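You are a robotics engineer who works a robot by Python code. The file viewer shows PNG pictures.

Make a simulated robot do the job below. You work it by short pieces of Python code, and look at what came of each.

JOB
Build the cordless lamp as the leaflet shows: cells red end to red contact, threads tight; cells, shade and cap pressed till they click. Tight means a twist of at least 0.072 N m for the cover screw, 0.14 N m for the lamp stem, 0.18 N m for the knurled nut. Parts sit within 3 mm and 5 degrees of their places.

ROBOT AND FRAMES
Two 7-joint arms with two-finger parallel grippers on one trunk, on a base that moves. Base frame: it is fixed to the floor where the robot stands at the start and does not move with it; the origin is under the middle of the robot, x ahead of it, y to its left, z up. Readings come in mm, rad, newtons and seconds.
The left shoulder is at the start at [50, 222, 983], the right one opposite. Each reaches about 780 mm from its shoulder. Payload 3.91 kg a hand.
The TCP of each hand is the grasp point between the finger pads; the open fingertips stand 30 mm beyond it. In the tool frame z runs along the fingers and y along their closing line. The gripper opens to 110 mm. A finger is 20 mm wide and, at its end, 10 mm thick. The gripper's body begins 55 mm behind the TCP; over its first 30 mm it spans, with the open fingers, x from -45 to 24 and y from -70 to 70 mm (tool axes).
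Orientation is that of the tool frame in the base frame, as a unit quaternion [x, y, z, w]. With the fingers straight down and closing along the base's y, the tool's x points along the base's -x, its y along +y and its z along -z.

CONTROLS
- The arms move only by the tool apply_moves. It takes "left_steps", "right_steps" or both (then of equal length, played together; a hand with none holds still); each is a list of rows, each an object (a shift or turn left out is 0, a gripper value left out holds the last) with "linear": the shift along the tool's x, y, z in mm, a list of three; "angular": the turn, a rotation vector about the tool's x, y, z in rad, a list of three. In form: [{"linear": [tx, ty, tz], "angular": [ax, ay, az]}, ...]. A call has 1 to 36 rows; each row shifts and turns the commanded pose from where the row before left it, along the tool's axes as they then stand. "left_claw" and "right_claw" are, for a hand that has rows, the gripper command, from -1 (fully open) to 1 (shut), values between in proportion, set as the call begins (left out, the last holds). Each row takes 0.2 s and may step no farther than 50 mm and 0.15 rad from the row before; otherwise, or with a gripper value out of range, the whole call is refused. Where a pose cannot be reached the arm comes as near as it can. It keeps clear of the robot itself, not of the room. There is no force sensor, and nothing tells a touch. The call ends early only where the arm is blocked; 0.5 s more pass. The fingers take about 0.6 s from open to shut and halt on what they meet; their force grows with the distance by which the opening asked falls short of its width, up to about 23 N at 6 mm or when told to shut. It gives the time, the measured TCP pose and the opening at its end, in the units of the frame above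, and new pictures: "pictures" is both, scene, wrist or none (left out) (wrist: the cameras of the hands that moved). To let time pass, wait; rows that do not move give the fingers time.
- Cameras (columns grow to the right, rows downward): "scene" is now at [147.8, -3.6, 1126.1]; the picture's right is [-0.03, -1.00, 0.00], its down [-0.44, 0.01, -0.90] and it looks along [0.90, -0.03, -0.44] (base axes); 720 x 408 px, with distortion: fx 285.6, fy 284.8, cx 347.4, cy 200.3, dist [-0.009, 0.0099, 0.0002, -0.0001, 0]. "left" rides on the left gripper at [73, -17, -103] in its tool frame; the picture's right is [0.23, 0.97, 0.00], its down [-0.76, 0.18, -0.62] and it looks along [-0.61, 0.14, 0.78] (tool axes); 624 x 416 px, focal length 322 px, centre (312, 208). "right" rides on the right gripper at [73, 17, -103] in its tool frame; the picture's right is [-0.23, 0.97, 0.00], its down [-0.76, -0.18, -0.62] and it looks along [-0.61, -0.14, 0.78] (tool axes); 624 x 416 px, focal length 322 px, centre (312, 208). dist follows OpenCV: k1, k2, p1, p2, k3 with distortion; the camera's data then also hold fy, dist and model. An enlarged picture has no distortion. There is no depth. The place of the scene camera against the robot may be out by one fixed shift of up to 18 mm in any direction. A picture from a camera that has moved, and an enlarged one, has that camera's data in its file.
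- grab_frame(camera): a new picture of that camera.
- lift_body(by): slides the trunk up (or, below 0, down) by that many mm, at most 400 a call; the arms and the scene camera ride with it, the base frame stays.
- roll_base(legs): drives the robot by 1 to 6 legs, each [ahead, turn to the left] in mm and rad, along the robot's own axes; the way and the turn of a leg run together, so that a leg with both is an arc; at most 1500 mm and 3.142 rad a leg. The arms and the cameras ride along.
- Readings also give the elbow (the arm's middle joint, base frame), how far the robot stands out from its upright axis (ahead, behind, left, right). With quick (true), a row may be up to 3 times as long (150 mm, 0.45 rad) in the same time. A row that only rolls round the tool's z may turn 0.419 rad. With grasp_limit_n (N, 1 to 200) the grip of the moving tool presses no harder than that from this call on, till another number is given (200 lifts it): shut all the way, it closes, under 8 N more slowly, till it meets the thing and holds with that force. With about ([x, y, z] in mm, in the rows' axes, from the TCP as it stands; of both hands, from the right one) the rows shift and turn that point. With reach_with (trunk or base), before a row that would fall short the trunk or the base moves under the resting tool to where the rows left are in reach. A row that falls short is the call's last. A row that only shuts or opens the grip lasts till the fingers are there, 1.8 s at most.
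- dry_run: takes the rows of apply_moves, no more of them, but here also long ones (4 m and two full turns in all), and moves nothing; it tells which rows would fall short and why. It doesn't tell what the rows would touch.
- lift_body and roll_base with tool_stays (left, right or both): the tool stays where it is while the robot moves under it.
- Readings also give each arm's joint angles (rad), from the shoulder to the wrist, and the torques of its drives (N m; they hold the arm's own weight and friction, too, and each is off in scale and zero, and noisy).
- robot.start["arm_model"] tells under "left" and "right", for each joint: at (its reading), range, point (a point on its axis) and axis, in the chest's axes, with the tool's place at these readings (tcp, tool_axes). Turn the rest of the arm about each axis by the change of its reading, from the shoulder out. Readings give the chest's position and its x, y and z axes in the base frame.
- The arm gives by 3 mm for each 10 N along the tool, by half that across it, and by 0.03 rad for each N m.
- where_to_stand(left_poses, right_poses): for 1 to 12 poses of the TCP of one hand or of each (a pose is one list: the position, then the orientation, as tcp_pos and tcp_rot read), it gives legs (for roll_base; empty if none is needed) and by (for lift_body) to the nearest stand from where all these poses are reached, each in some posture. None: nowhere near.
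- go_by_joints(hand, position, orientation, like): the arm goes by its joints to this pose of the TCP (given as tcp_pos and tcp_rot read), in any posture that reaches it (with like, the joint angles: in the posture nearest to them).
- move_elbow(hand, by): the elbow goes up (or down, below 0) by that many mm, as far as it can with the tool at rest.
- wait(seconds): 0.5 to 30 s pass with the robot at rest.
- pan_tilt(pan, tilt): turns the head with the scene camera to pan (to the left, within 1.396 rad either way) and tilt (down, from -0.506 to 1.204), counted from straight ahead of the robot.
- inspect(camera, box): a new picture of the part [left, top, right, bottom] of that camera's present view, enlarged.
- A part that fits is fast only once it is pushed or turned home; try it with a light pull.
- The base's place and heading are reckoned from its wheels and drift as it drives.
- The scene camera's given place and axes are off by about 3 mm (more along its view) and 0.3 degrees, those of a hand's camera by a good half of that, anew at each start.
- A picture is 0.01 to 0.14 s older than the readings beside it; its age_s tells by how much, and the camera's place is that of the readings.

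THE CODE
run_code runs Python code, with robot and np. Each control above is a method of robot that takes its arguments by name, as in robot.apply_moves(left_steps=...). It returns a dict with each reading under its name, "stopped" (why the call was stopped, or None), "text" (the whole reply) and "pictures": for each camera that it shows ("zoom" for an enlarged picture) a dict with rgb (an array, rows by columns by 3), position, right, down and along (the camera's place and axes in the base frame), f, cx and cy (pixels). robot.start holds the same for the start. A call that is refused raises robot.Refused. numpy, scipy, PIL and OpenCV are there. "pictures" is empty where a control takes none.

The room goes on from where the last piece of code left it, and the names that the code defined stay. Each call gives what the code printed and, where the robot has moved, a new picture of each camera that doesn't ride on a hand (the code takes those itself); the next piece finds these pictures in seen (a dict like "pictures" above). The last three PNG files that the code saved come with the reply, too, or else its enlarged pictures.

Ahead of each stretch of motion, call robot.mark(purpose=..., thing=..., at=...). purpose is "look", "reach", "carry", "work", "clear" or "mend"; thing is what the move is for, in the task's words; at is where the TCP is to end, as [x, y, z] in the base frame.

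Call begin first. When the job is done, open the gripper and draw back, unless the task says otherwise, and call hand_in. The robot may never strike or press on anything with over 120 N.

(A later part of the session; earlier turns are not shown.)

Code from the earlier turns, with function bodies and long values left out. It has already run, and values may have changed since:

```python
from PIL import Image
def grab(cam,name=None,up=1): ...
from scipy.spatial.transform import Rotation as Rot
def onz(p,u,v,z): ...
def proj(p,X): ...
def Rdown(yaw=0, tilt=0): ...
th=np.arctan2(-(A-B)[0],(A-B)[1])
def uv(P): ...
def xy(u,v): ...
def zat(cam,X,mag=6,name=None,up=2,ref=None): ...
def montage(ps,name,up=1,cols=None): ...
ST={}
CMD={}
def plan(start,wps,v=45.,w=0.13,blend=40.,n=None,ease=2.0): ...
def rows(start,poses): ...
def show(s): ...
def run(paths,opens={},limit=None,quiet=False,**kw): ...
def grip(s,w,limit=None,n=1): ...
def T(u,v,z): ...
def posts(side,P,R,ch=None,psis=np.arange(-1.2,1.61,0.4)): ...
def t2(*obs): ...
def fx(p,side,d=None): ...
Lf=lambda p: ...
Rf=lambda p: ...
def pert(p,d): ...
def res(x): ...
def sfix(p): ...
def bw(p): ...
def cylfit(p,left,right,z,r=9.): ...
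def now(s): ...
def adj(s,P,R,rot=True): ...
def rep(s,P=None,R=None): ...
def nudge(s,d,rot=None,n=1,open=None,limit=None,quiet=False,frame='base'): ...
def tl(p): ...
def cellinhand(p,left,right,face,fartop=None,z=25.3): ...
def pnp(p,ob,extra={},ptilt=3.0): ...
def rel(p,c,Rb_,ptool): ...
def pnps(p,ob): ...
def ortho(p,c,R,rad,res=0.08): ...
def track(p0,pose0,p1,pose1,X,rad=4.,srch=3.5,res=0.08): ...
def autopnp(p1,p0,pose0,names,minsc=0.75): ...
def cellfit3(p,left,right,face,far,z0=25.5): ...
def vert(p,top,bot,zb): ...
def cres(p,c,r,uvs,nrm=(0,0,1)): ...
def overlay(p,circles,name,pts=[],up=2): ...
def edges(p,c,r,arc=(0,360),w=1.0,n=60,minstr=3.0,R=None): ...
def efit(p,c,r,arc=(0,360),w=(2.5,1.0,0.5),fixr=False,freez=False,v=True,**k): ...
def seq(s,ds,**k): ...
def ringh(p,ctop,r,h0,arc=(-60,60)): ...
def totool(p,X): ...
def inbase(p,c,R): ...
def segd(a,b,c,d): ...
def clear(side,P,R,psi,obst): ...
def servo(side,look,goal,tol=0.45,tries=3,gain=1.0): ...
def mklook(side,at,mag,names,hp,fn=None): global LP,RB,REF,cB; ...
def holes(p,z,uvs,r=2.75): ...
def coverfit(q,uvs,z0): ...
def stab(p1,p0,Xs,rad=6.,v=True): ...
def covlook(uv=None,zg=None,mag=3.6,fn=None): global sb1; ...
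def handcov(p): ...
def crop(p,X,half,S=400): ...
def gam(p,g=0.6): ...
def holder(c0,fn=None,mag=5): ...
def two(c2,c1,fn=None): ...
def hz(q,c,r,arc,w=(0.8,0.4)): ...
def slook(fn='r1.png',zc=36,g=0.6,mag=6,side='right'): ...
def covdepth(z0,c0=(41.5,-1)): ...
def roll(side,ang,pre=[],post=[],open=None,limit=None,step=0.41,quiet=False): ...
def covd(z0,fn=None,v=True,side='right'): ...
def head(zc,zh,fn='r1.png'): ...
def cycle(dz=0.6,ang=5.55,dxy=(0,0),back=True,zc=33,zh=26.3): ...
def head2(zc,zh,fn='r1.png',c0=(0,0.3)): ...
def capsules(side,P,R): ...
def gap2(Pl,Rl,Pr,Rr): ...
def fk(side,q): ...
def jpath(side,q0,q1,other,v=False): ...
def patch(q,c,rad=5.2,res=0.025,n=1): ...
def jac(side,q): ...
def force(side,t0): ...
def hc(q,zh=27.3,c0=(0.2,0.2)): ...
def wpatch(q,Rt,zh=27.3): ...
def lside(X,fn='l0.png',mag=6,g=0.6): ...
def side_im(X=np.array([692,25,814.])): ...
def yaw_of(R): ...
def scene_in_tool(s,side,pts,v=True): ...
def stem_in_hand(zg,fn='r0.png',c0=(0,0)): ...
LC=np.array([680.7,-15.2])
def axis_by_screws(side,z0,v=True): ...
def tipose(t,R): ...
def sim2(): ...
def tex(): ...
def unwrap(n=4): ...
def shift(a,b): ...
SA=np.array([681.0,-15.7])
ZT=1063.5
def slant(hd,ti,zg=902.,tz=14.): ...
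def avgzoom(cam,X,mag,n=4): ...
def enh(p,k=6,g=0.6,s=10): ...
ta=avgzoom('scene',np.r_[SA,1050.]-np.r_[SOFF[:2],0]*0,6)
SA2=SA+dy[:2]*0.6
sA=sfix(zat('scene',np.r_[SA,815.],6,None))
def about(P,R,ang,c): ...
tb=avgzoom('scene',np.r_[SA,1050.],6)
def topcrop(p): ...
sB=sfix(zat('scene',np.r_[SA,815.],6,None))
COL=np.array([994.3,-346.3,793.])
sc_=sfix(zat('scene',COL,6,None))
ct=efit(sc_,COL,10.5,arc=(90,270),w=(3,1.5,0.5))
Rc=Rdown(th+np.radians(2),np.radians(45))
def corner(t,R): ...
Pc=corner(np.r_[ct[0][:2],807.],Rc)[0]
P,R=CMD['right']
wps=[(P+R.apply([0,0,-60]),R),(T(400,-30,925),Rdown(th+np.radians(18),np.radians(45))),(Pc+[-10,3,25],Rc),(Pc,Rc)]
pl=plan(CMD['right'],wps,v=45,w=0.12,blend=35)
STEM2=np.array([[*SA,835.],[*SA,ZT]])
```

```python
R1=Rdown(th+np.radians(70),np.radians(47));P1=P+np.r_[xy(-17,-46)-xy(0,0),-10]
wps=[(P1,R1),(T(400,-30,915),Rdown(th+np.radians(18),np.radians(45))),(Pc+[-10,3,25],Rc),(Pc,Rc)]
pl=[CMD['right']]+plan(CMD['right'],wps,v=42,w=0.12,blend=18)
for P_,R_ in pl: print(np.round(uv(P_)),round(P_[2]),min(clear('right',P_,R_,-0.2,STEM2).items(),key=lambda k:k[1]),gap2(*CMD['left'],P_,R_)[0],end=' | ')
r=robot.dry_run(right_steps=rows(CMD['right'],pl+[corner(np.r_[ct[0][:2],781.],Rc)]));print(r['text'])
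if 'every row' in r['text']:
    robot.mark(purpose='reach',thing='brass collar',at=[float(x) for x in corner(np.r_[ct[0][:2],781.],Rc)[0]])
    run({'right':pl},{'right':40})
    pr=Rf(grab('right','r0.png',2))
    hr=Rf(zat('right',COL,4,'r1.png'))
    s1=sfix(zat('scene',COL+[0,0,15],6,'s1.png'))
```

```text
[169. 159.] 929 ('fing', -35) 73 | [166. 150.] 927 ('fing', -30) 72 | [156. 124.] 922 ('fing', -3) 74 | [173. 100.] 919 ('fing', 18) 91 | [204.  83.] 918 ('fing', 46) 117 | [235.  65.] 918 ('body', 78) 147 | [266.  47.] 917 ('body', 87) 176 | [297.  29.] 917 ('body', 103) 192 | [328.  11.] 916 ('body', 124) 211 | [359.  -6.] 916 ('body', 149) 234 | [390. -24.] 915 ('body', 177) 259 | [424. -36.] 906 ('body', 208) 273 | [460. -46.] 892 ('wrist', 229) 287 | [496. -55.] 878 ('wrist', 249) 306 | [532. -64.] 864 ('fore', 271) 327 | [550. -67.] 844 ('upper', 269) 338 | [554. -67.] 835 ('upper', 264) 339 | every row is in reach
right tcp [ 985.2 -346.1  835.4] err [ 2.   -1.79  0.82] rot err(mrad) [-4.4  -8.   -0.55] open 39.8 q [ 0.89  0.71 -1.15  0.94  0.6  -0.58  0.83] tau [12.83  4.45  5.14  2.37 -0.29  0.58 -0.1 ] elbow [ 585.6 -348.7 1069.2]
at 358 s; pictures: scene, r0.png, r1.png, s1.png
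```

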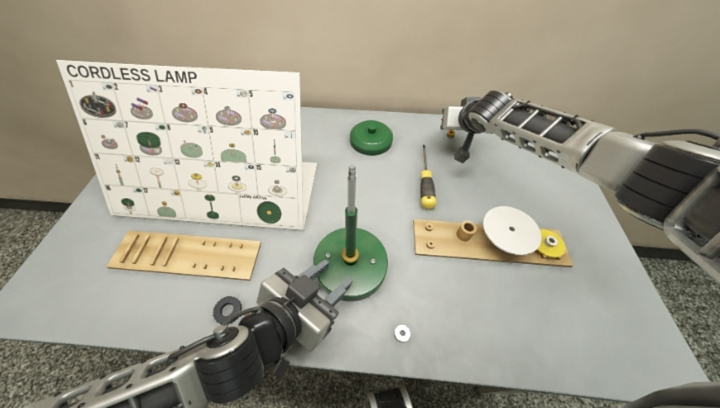

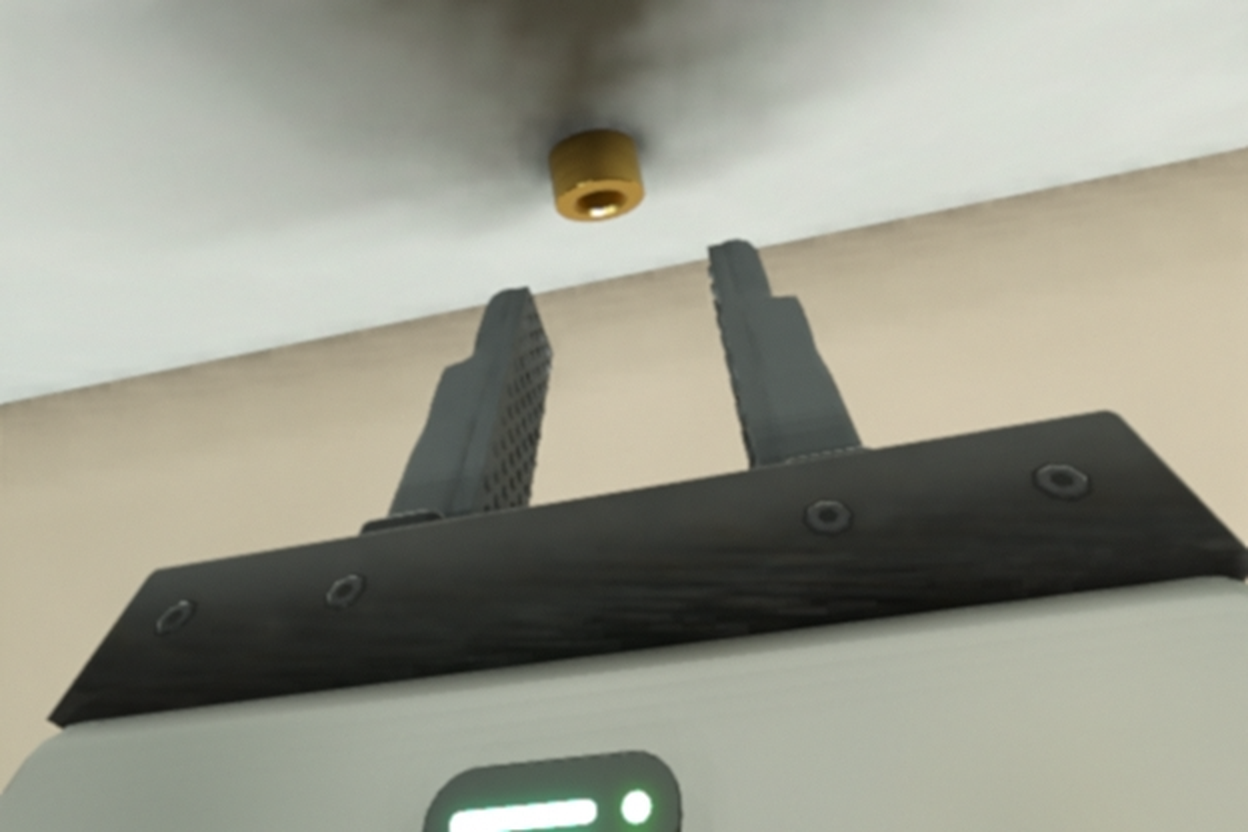

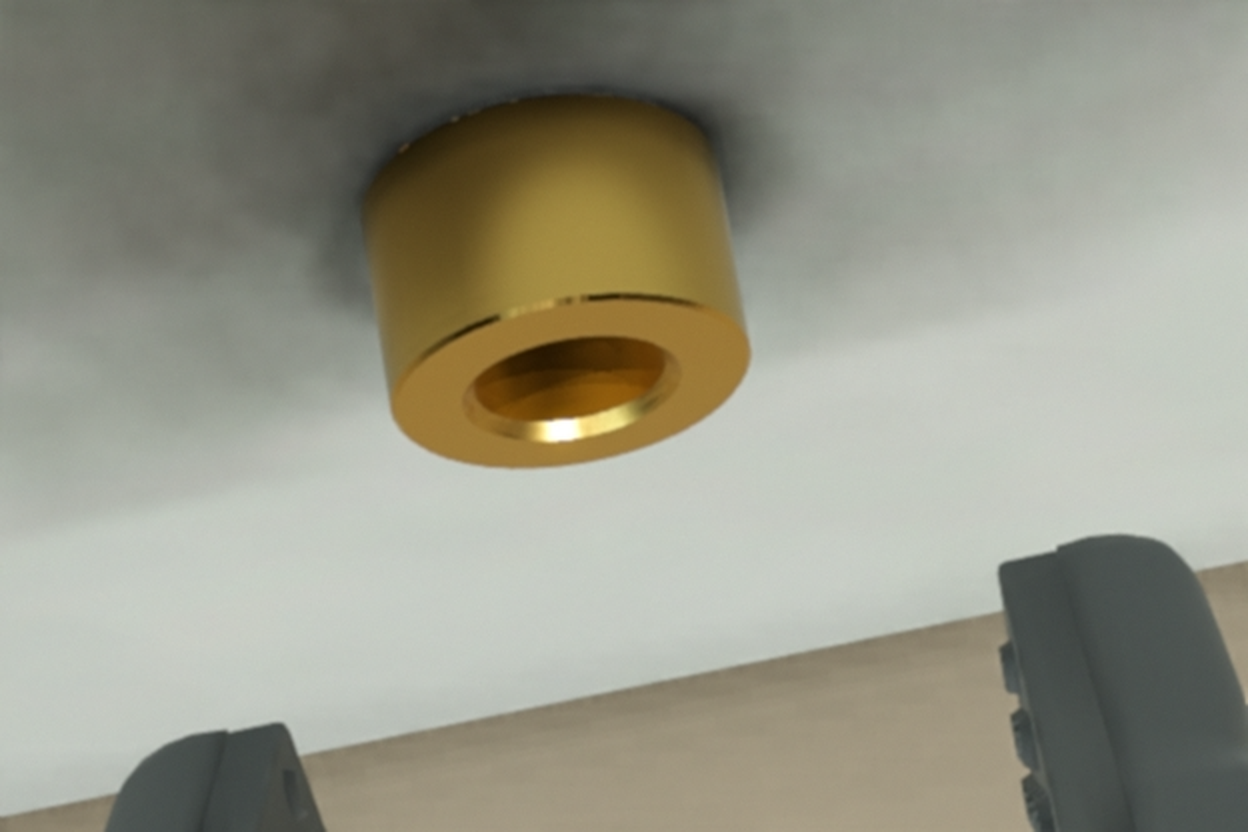

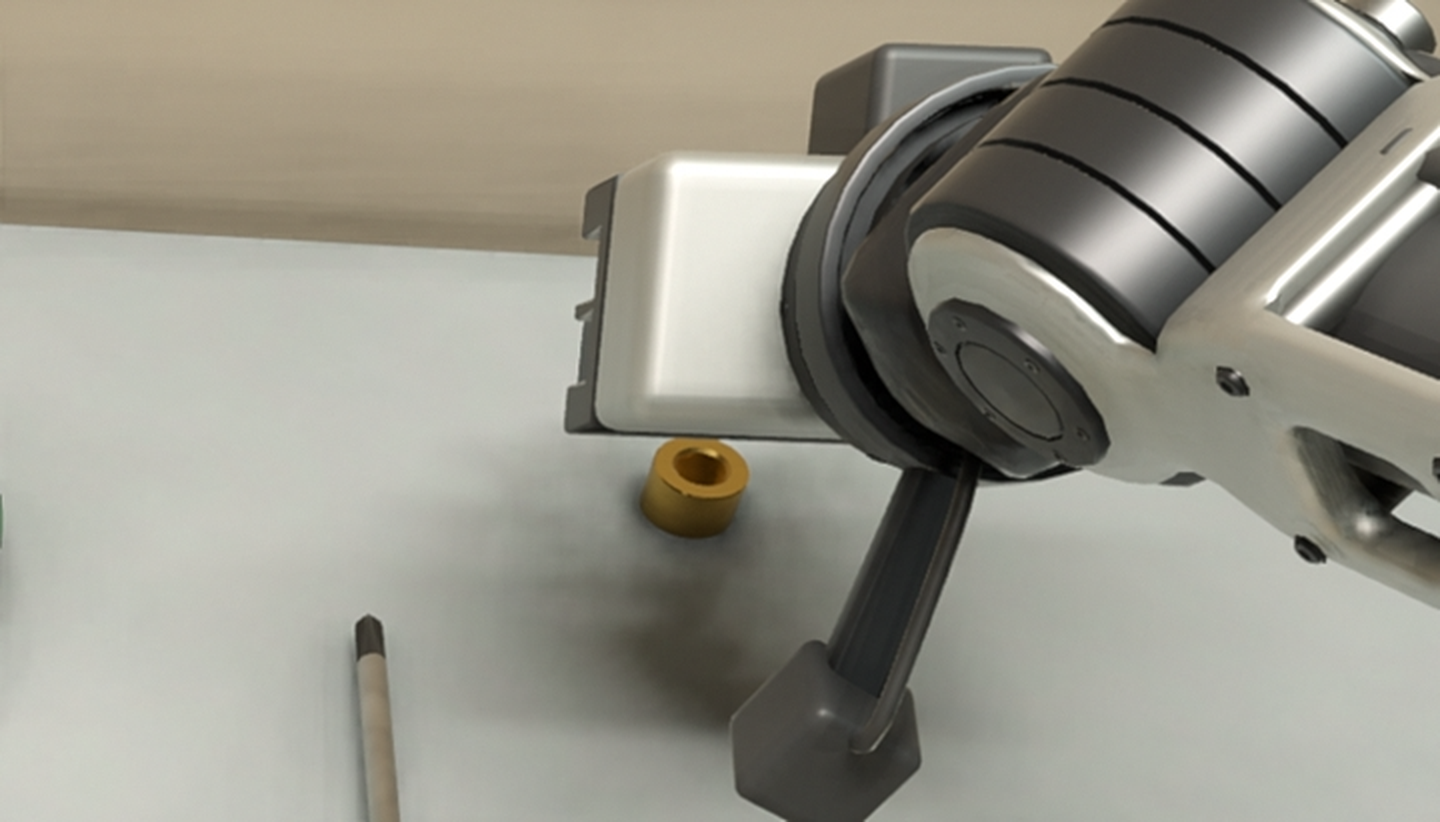

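```python
def lev(p,org=(9.5,0,29.5)):
    """hand picture in a level frame at the fingertips' lower corner: x along the heading, z up"""
    P,R=p['tool'];x=R.apply([0,0,1])-R.apply([1,0,0]);Q=Rot.from_euler('z',np.arctan2(x[1],x[0]));q=inbase(p,P+R.apply(org),Q);q['org']=P+R.apply(org);q['Q']=Q;return q
def toorg(q,X): return q['Q'].inv().apply(np.array(X)-q['org'])
ql=lev(hr);print(ql['org'],ql['position'],toorg(ql,ct[0]))
for z in (-13,-14,-15,-16):
    c=onz(ql,571/2,383/2,z);a=efit(ql,c,10.5,arc=(70,290),w=(1.2,0.6,0.3),v=False);b=efit(ql,a[0],a[1]*0.6,arc=(100,260),w=(0.6,0.3),v=False)
    hh=hz(ql,a[0]-[0,0,13],a[1],(-50,50),(1.5,0.6))
    print(z,a[0],round(a[1],2),'chamfer',round(b[1],2),'h',round(z-hh,2),'table z',round(ql['org'][2]+hh,1))
overlay(ql,[a,b,(np.r_[a[0][:2],hh],a[1])],'r1.png')
print(t2((hr,571,383),(s1,699,467)))
```

```text
[ 998.31 -350.06  806.36] [-140.62   16.81   50.58] [ -1.89   2.03 -13.36]
-13 [ -6.53  -0.17 -13.  ] 9.96 chamfer 6.07 h 11.64 table z 781.7
-14 [ -4.41  -0.43 -14.  ] 10.11 chamfer 6.17 h 11.85 table z 780.5
-15 [ -2.3   -0.69 -15.  ] 10.27 chamfer 6.27 h 11.51 table z 779.9
-16 [ -0.19  -0.96 -16.  ] 10.43 chamfer 6.36 h 11.68 table z 778.7
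(array([1004.6 , -352.92,  786.3 ]), [0.69, 0.69])
at 358 s; pictures: r1.png
```

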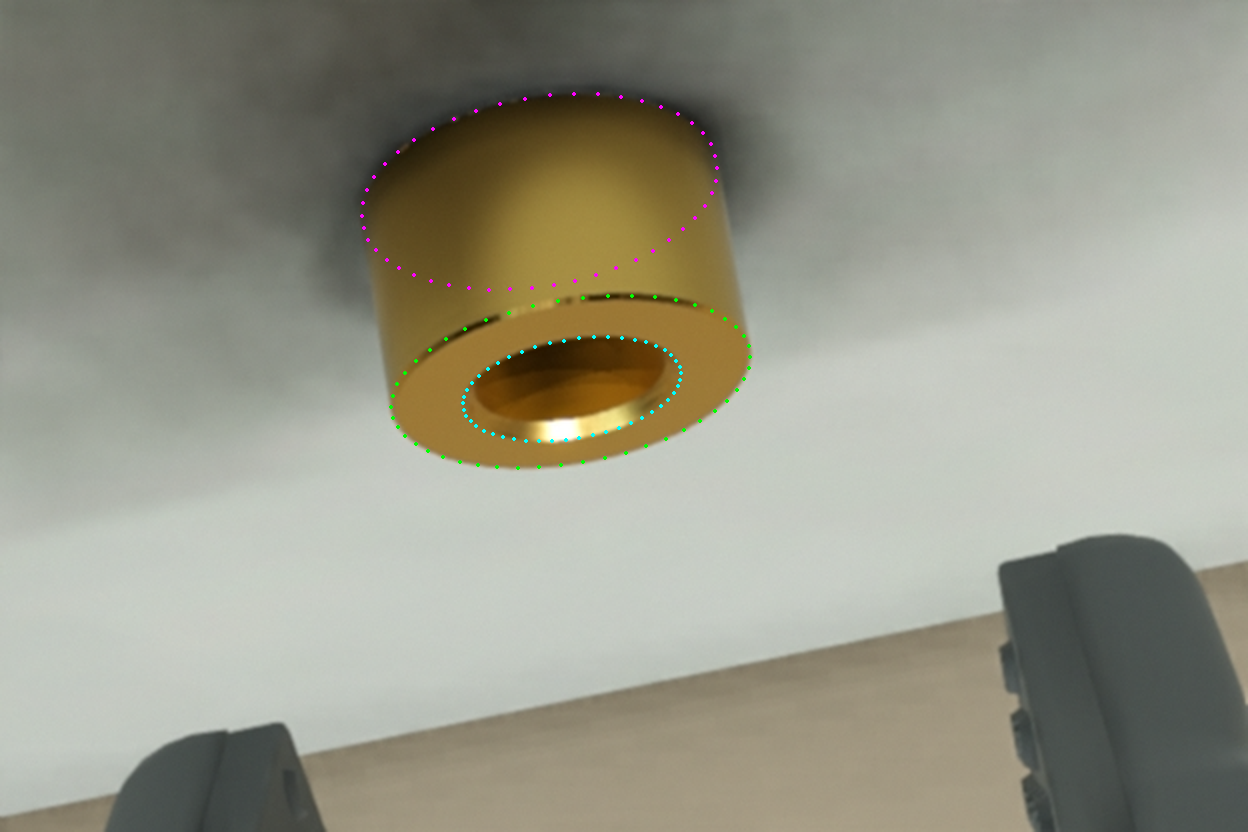

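```python
d=ql['Q'].apply([-0.3,-0.9,-26.0]);nudge('right',d,n=4)
hr=Rf(zat('right',COL-[0,0,5],4,None));ql=lev(hr)
a=efit(ql,[0,0,10],10.43,arc=(70,290),w=(2,1.2,0.6,0.3));o=ql['position'];c=o+(a[0]-o)*10.43/a[1];print('top by radius',c)
overlay(ql,[a],'r1.png',pts=[[0,20.5,0],[0,-20.5,0]])
```

```text
right tcp [ 986.1 -345.9  808.3] err [ 3.4  -0.78 -0.28] rot err(mrad) [-4.4  -8.   -0.55] open 39.8 q [ 0.87  0.65 -1.15  0.82  0.59 -0.5   0.81] tau [12.19  4.38  4.76  2.05 -0.29  0.55 -0.05] elbow [ 590.4 -334.9 1059.8]
efit [ 1.1  -0.13 10.  ] r 10.562 n 36 inl 27 med 0.67
top by radius [-0.67  0.08 10.51]
at 359 s; pictures: scene, r1.png
```

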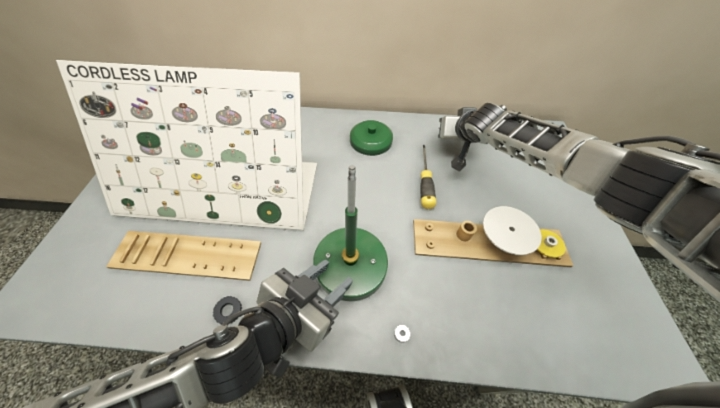

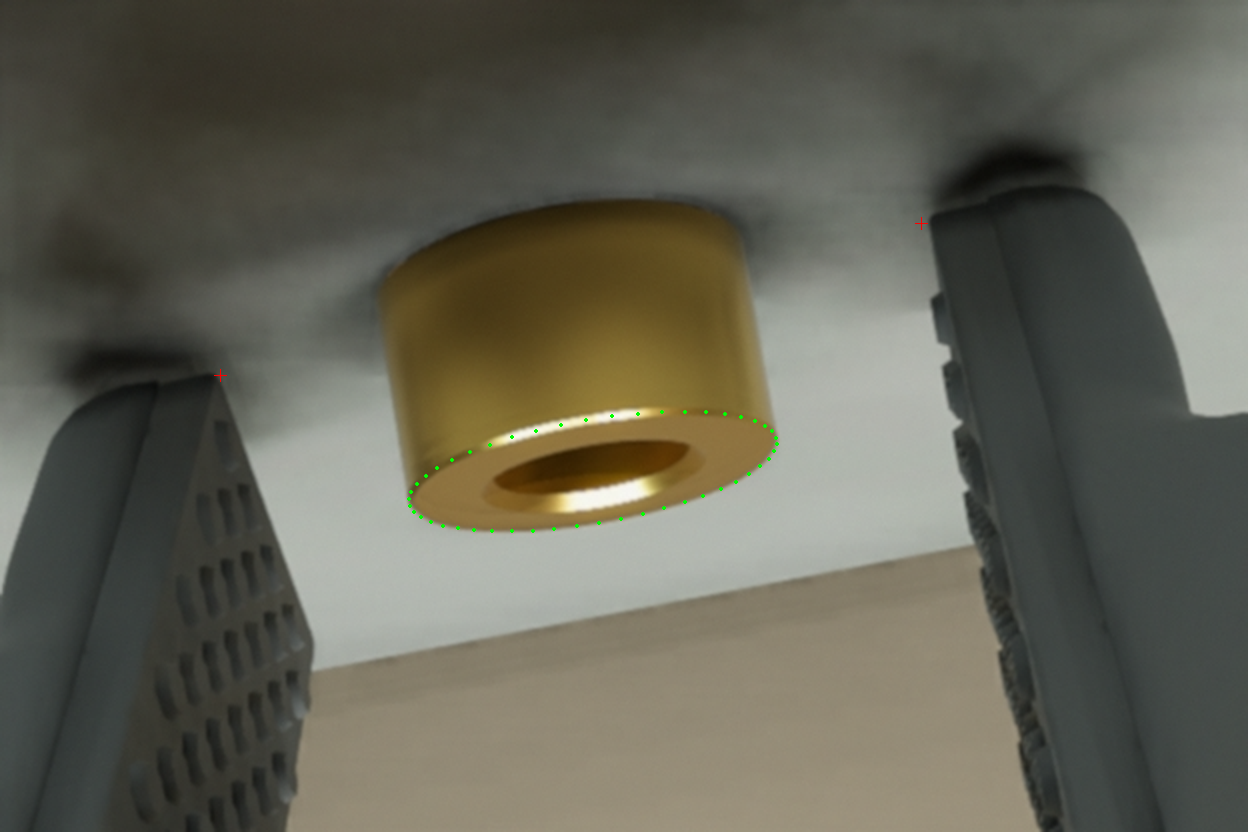

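```python
grip('right',0,limit=25)
hr=Rf(zat('right',COL-[0,0,5],4,None));ql=lev(hr)
a=efit(ql,[0,0,10.4],10.43,arc=[(140,220),(-40,40)],w=(1.2,0.6,0.3));b=efit(ql,a[0],6.35,arc=(100,260),w=(0.6,0.3))
overlay(ql,[a,b],'r1.png')
for hd in (90,100,110,120):
    for z in (1075,976):
        print(hd,z);posts('right',*corner(np.r_[SA,z],Rdown(th+np.radians(hd),np.radians(45))),psis=[-0.4,0])
```

```text
right tcp [ 984.7 -345.9  808.2] err [ 2.   -0.78 -0.38] rot err(mrad) [0.55 2.26 0.96] open 20.1 q [ 0.87  0.65 -1.15  0.82  0.61 -0.51  0.8 ] tau [12.93  4.85  5.15  1.9  -0.31  0.59 -0.06] elbow [ 590.1 -331.7 1059. ]
efit [ 1.55 -0.17 10.4 ] r 10.244 n 26 inl 26 med 0.26
efit [ 1.78 -0.16 10.4 ] r 6.398 n 25 inl 24 med 0.3
90 1075
-0.4 elb [ 154. -245. 1123.] [ 0.96  0.98 -0.78  2.4   1.54 -1.2  -0.  ]
0 elb [ 151. -268. 1225.] [ 1.67  1.13 -1.56  2.4   1.68 -0.82 -0.02]
90 976
-0.4 elb [ 115. -256. 1073.] [ 0.61  0.98 -0.81  2.36  1.27 -1.05 -0.16] | [ 0.61  0.98 -0.81  2.36 -1.87  1.05  2.98]
0 elb [ 149. -266. 1172.] [ 1.3   1.12 -1.59  2.36  1.32 -0.69 -0.03]
100 1075
-0.4 elb [ 158. -241. 1125.] [ 0.99  0.97 -0.81  2.3   1.7  -1.21 -0.25] | [ 0.99  0.97 -0.81  2.3  -1.44  1.21  2.89]
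0 elb [ 155. -263. 1225.] [ 1.66  1.11 -1.57  2.3   1.9  -0.85 -0.35] | [ 1.66  1.11 -1.57  2.3  -1.24  0.85  2.79]
100 976
-0.4 elb [ 124. -250. 1076.] [ 0.66  0.96 -0.83  2.27  1.47 -1.09 -0.42] | [ 0.66  0.96 -0.83  2.27 -1.68  1.09  2.72]
0 elb [ 154. -261. 1172.] [ 1.31  1.1  -1.57  2.27  1.62 -0.72 -0.41] | [ 1.31  1.1  -1.57  2.27 -1.52  0.72  2.73]
110 1075
-0.4 elb [ 166. -232. 1127.] [ 1.04  0.94 -0.85  2.2   1.83 -1.27 -0.48] | [ 1.04  0.94 -0.85  2.2  -1.31  1.27  2.66]
0 elb [ 164. -253. 1225.] [ 1.65  1.07 -1.57  2.2   2.08 -0.93 -0.63] | [ 1.65  1.07 -1.57  2.2  -1.06  0.93  2.51]
110 976
-0.4 elb [ 135. -239. 1078.] [ 0.73  0.93 -0.86  2.17  1.62 -1.16 -0.65] | [ 0.73  0.93 -0.86  2.17 -1.52  1.16  2.49]
0 elb [ 163. -251. 1173.] [ 1.33  1.05 -1.57  2.17  1.84 -0.81 -0.72] | [ 1.33  1.05 -1.57  2.17 -1.3   0.81  2.42]
120 1075
-0.4 elb [ 177. -219. 1130.] [ 1.09  0.89 -0.9   2.1   1.94 -1.35 -0.68] | [ 1.09  0.89 -0.9   2.1  -1.2   1.35  2.46]
0 elb [ 175. -240. 1225.] [ 1.65  1.01 -1.57  2.1   2.21 -1.04 -0.86] | [ 1.65  1.01 -1.57  2.1  -0.94  1.04  2.28]
120 976
-0.4 elb [ 149. -226. 1081.] [ 0.81  0.88 -0.92  2.07  1.75 -1.25 -0.85] | [ 0.81  0.88 -0.92  2.07 -1.39  1.25  2.29]
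0 elb [ 174. -237. 1173.] [ 1.35  1.   -1.58  2.07  2.   -0.92 -0.96] | [ 1.35  1.   -1.58  2.07 -1.14  0.92  2.18]
at 359 s; pictures: scene, r1.png
```

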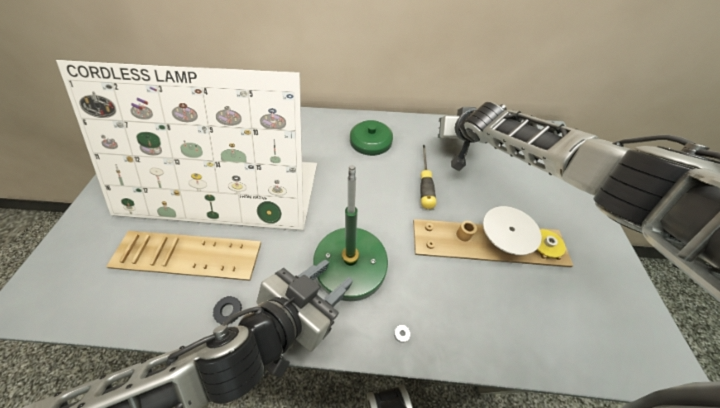

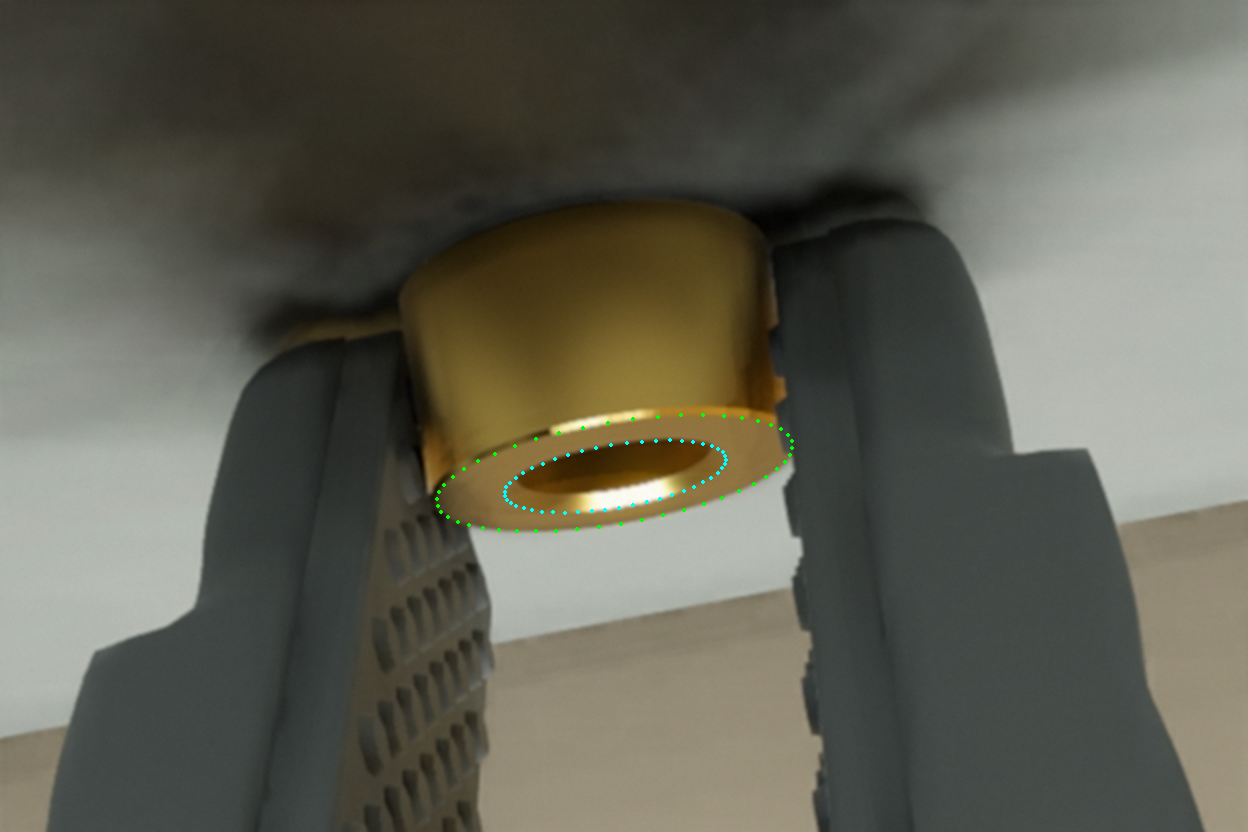

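```python
P,R=CMD['right'];Rk=Rdown(th+np.radians(97),np.radians(45))
Pk=corner(np.r_[SA,1076.],Rk)[0]-np.r_[xy(0,0.8)-xy(0,0),0]
wps=[(P+[0,0,45],R),corner(T(330,70,1060),Rdown(th+np.radians(62),np.radians(45))),(Pk+[8,-12,20],Rdown(th+np.radians(94),np.radians(45))),(Pk,Rk)]
pl=plan(CMD['right'],wps,v=42,w=0.12,blend=30)
for P_,R_ in pl: print(np.round(uv(P_)),round(P_[2]),min(clear('right',P_,R_,-0.2,STEM2).items(),key=lambda k:k[1]),end=' | ')
r=robot.dry_run(right_steps=rows(CMD['right'],pl+[(Pk-[0,0,50],Rk),(Pk-[0,0,100],Rk)]));print(r['text'])
if 'every row' in r['text']:
    robot.mark(purpose='carry',thing='brass collar',at=[float(x) for x in Pk-[0,0,100]])
    run({'right':pl},limit=200)
    hr=Rf(zat('right',np.r_[SA,1068.],3.2,'r1.png'))
    s1=sfix(zat('scene',np.r_[SA,1065.],6,'s1.png'))
```

```text
[554. -68.] 818 ('upper', 259) | [552. -67.] 847 ('upper', 269) | [532. -57.] 875 ('fore', 274) | [507. -43.] 900 ('wrist', 261) | [483. -29.] 926 ('wrist', 249) | [458. -16.] 951 ('body', 225) | [433.  -2.] 976 ('body', 202) | [408.  11.] 1001 ('body', 179) | [383.  25.] 1026 ('body', 160) | [359.  38.] 1052 ('body', 145) | [334.  52.] 1076 ('body', 136) | [307.  68.] 1092 ('body', 127) | [280.  85.] 1099 ('fing', 96) | [252. 102.] 1106 ('fing', 64) | [225. 120.] 1114 ('fing', 36) | [197. 137.] 1121 ('fing', 16) | [181. 149.] 1112 ('fing', -1) | [176. 153.] 1104 ('fing', -10) | every row is in reach
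right tcp [ 678.8  -33.1 1102.9] err [ 0.13 -2.65 -0.68] rot err(mrad) [ 3.1  -5.78  0.68] open 20.1 q [ 1.22  1.08 -1.08  2.33  1.72 -1.03 -0.21] tau [ 8.47  1.82  5.87  0.33  0.12  0.72 -0.09] elbow [ 547.4 -421.7 1167.8]
at 364 s; pictures: scene, r1.png, s1.png
```

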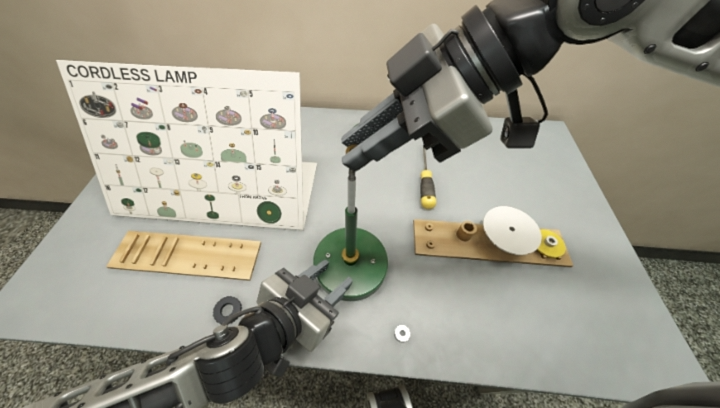

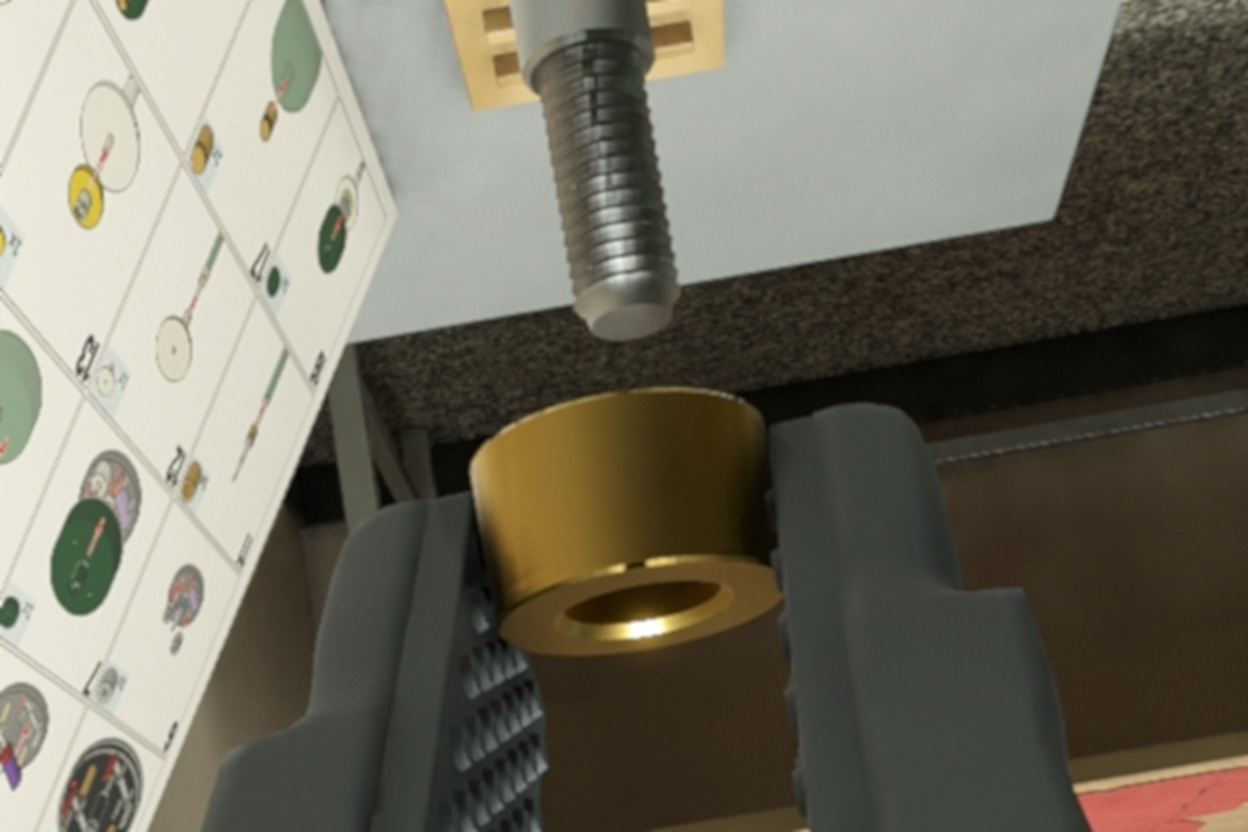

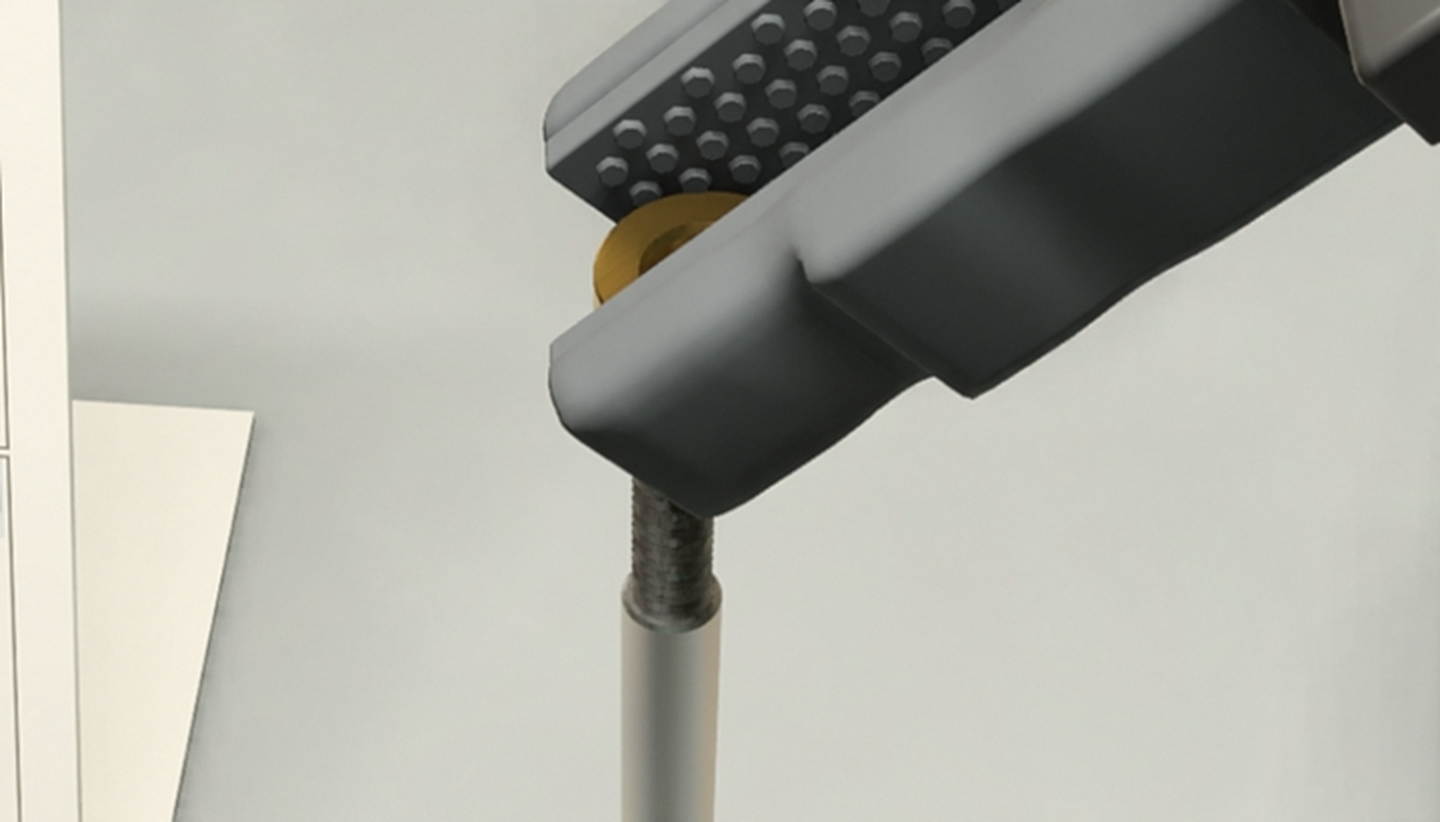

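```python
def rel2(a,b):
    A=t2(*a);B=t2(*b);print('part',A,'stem',B,'offset uv',uv(B[0])-uv(A[0]),'dz',B[0][2]-A[0][2]);return B[0]-A[0]
c1=efit(s1,onz(s1,707/2,275/2,1086),10.43,arc=(200,275),w=(1,0.5,0.3),fixr=True);c1b=efit(s1,c1[0],10.43,arc=[(165,275)],w=(0.5,0.3),fixr=True)
U1=proj(s1,c1b[0])*2
sh=efit(s1,onz(s1,671/2,595/2,1043.5),5,arc=(-100,100),w=(0.6,0.3));U2=proj(s1,sh[0])*2
overlay(s1,[c1b,sh],'s1.png')
c2=efit(hr,onz(hr,644/2,608/2,1085),6.35,arc=(100,260),w=(0.6,0.3));U3=proj(hr,c2[0])*2
print(U1,U2,U3)
d=rel2([(s1,*U1),(hr,*U3)],[(s1,*U2),(hr,587,62)])
print('top by hand cam',t2((hr,630,321),(s1,673,437)))
```

```text
efit [ 681.38  -19.97 1086.  ] r 10.43 n 12 inl 12 med 0.27
efit [ 681.34  -19.96 1086.  ] r 10.43 n 18 inl 18 med 0.43
efit [ 680.54  -16.68 1043.5 ] r 4.952 n 31 inl 31 med 0.19
efit [ 682.07  -16.82 1085.  ] r 6.426 n 22 inl 22 med 0.39
[711.19 273.81] [671.82 595.03] [644.3  612.51]
part (array([ 681.25,  -19.94, 1085.99]), [0.09, 0.09]) stem (array([ 679.98,  -16.7 , 1043.5 ]), [0.47, 0.47]) offset uv [-2.09  2.78] dz -42.49557675412234
top by hand cam (array([ 680.5 ,  -16.87, 1064.47]), [1.31, 1.31])
at 364 s; pictures: s1.png
```

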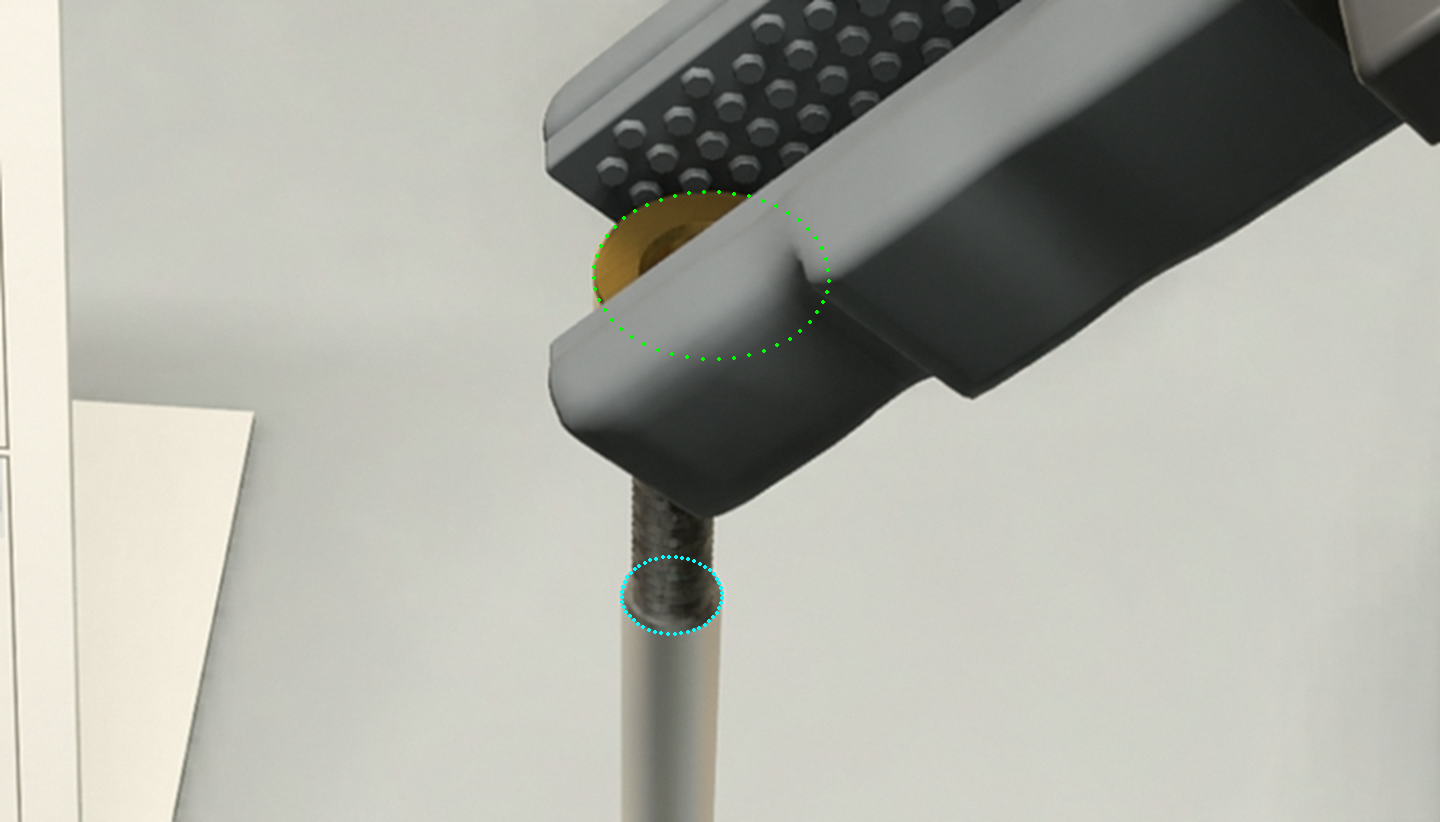

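```python
import inspect as _i
robot.mark(purpose='carry',thing='collar',at=[678.0,-28.0,992.0])
nudge('right',[-1.0,2.7,-6.0],n=2)
X=np.r_[SA,1068.]
s=sfix(zat('scene',X,6,'s0.png'))
h=fx(zat('right',X,5,'r0.png'),'right')
print(force('right',np.array([8.47, 1.82, 5.87, 0.33, 0.12, 0.72, -0.09])))
```

```text
right tcp [ 678.   -28.  1096.7] err [ 0.33 -0.25 -0.88] rot err(mrad) [ 4.3  -7.18  0.18] open 20.1 q [ 1.21  1.07 -1.1   2.34  1.69 -1.02 -0.2 ] tau [ 7.88  2.21  5.84  0.81  0.    0.75 -0.03] elbow [ 550.  -422.7 1166.8]
[ 0.3   0.46 -0.62]
at 365 s; pictures: scene, s0.png, r0.png
```

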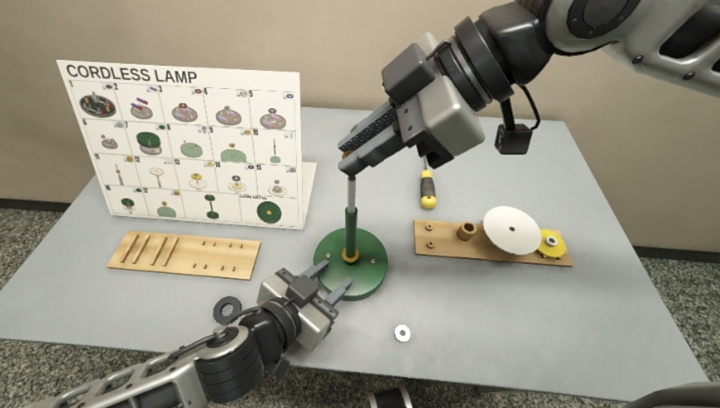

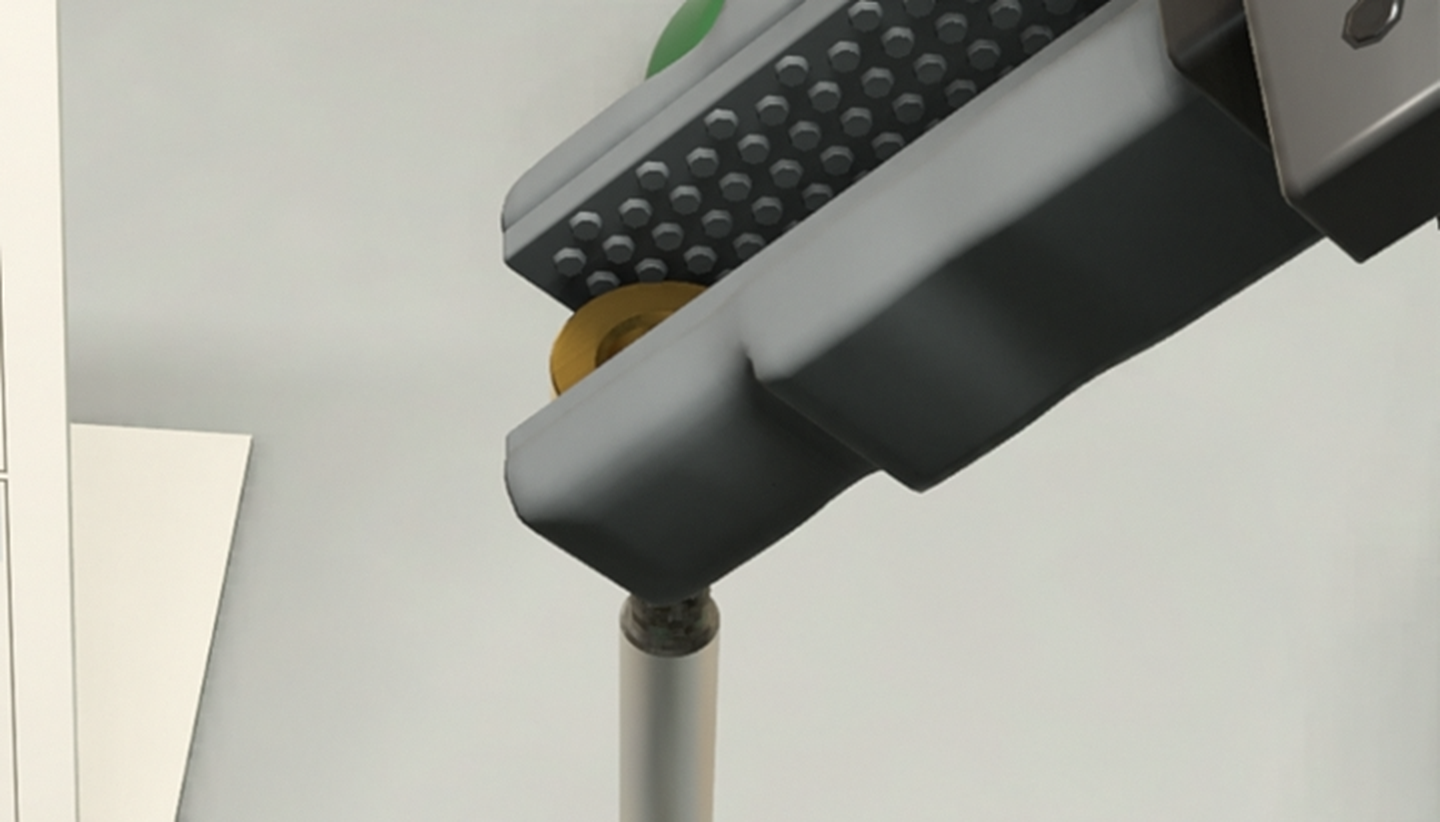

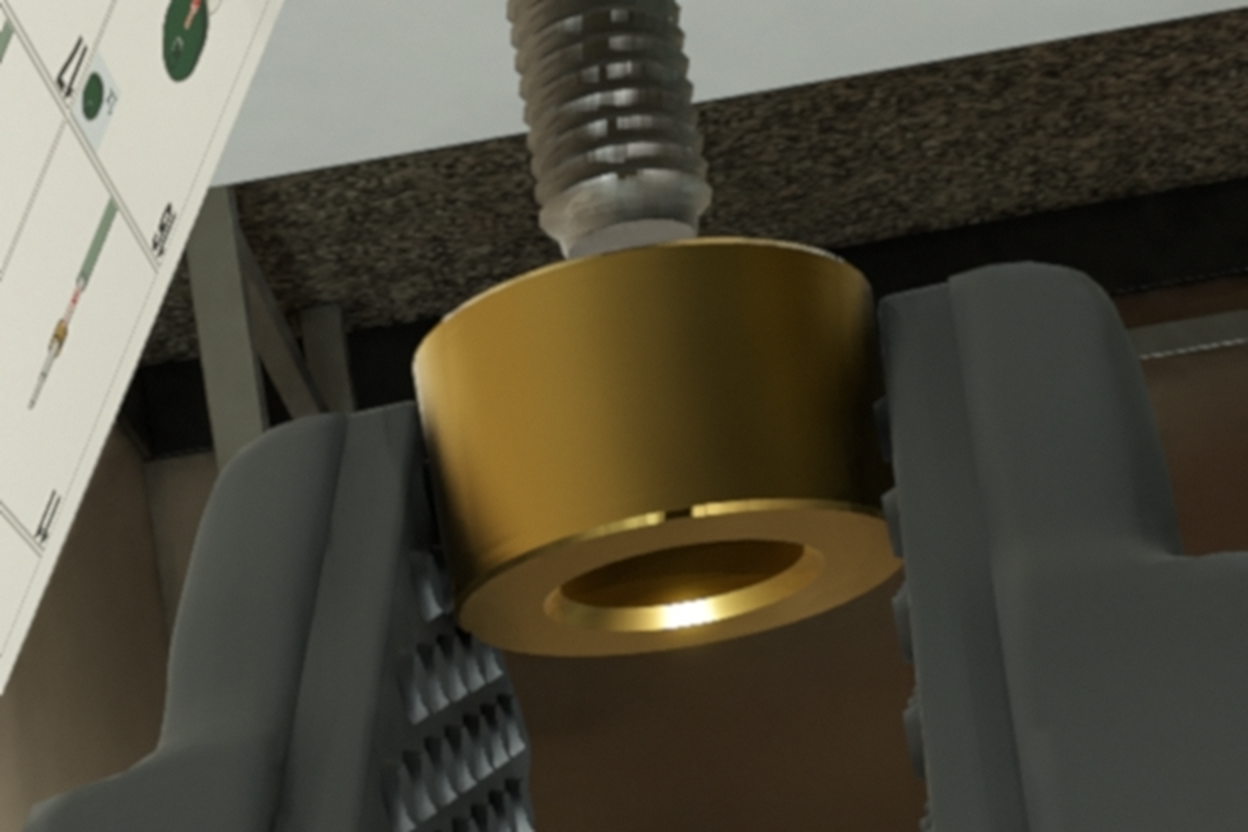

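```python
t0r=np.array(ST['right_joint torques'])
seq('right',[[-0.2,-0.6,-3],[-0.2,-0.6,-9],[-0.2,-0.6,-15],[-0.2,-0.6,-19]])
X=np.r_[SA,1050.]
s=sfix(zat('scene',X,6,'s0.png'))
h=fx(zat('right',X,4,'r0.png'),'right')
print(force('right',t0r))
```

```text
right tcp [ 678.9  -29.6 1077.9] err [ 1.43 -1.25 -0.68] rot err(mrad) [ 4.49 -4.58  1.26] open 20.1 q [ 1.16  1.08 -1.12  2.34  1.65 -0.99 -0.22] tau [ 7.87  2.99  5.98  0.78 -0.03  0.76 -0.05] elbow [ 545.3 -421.7 1154.6]
[-0.01 -1.12  0.76]
at 366 s; pictures: scene, s0.png, r0.png
```

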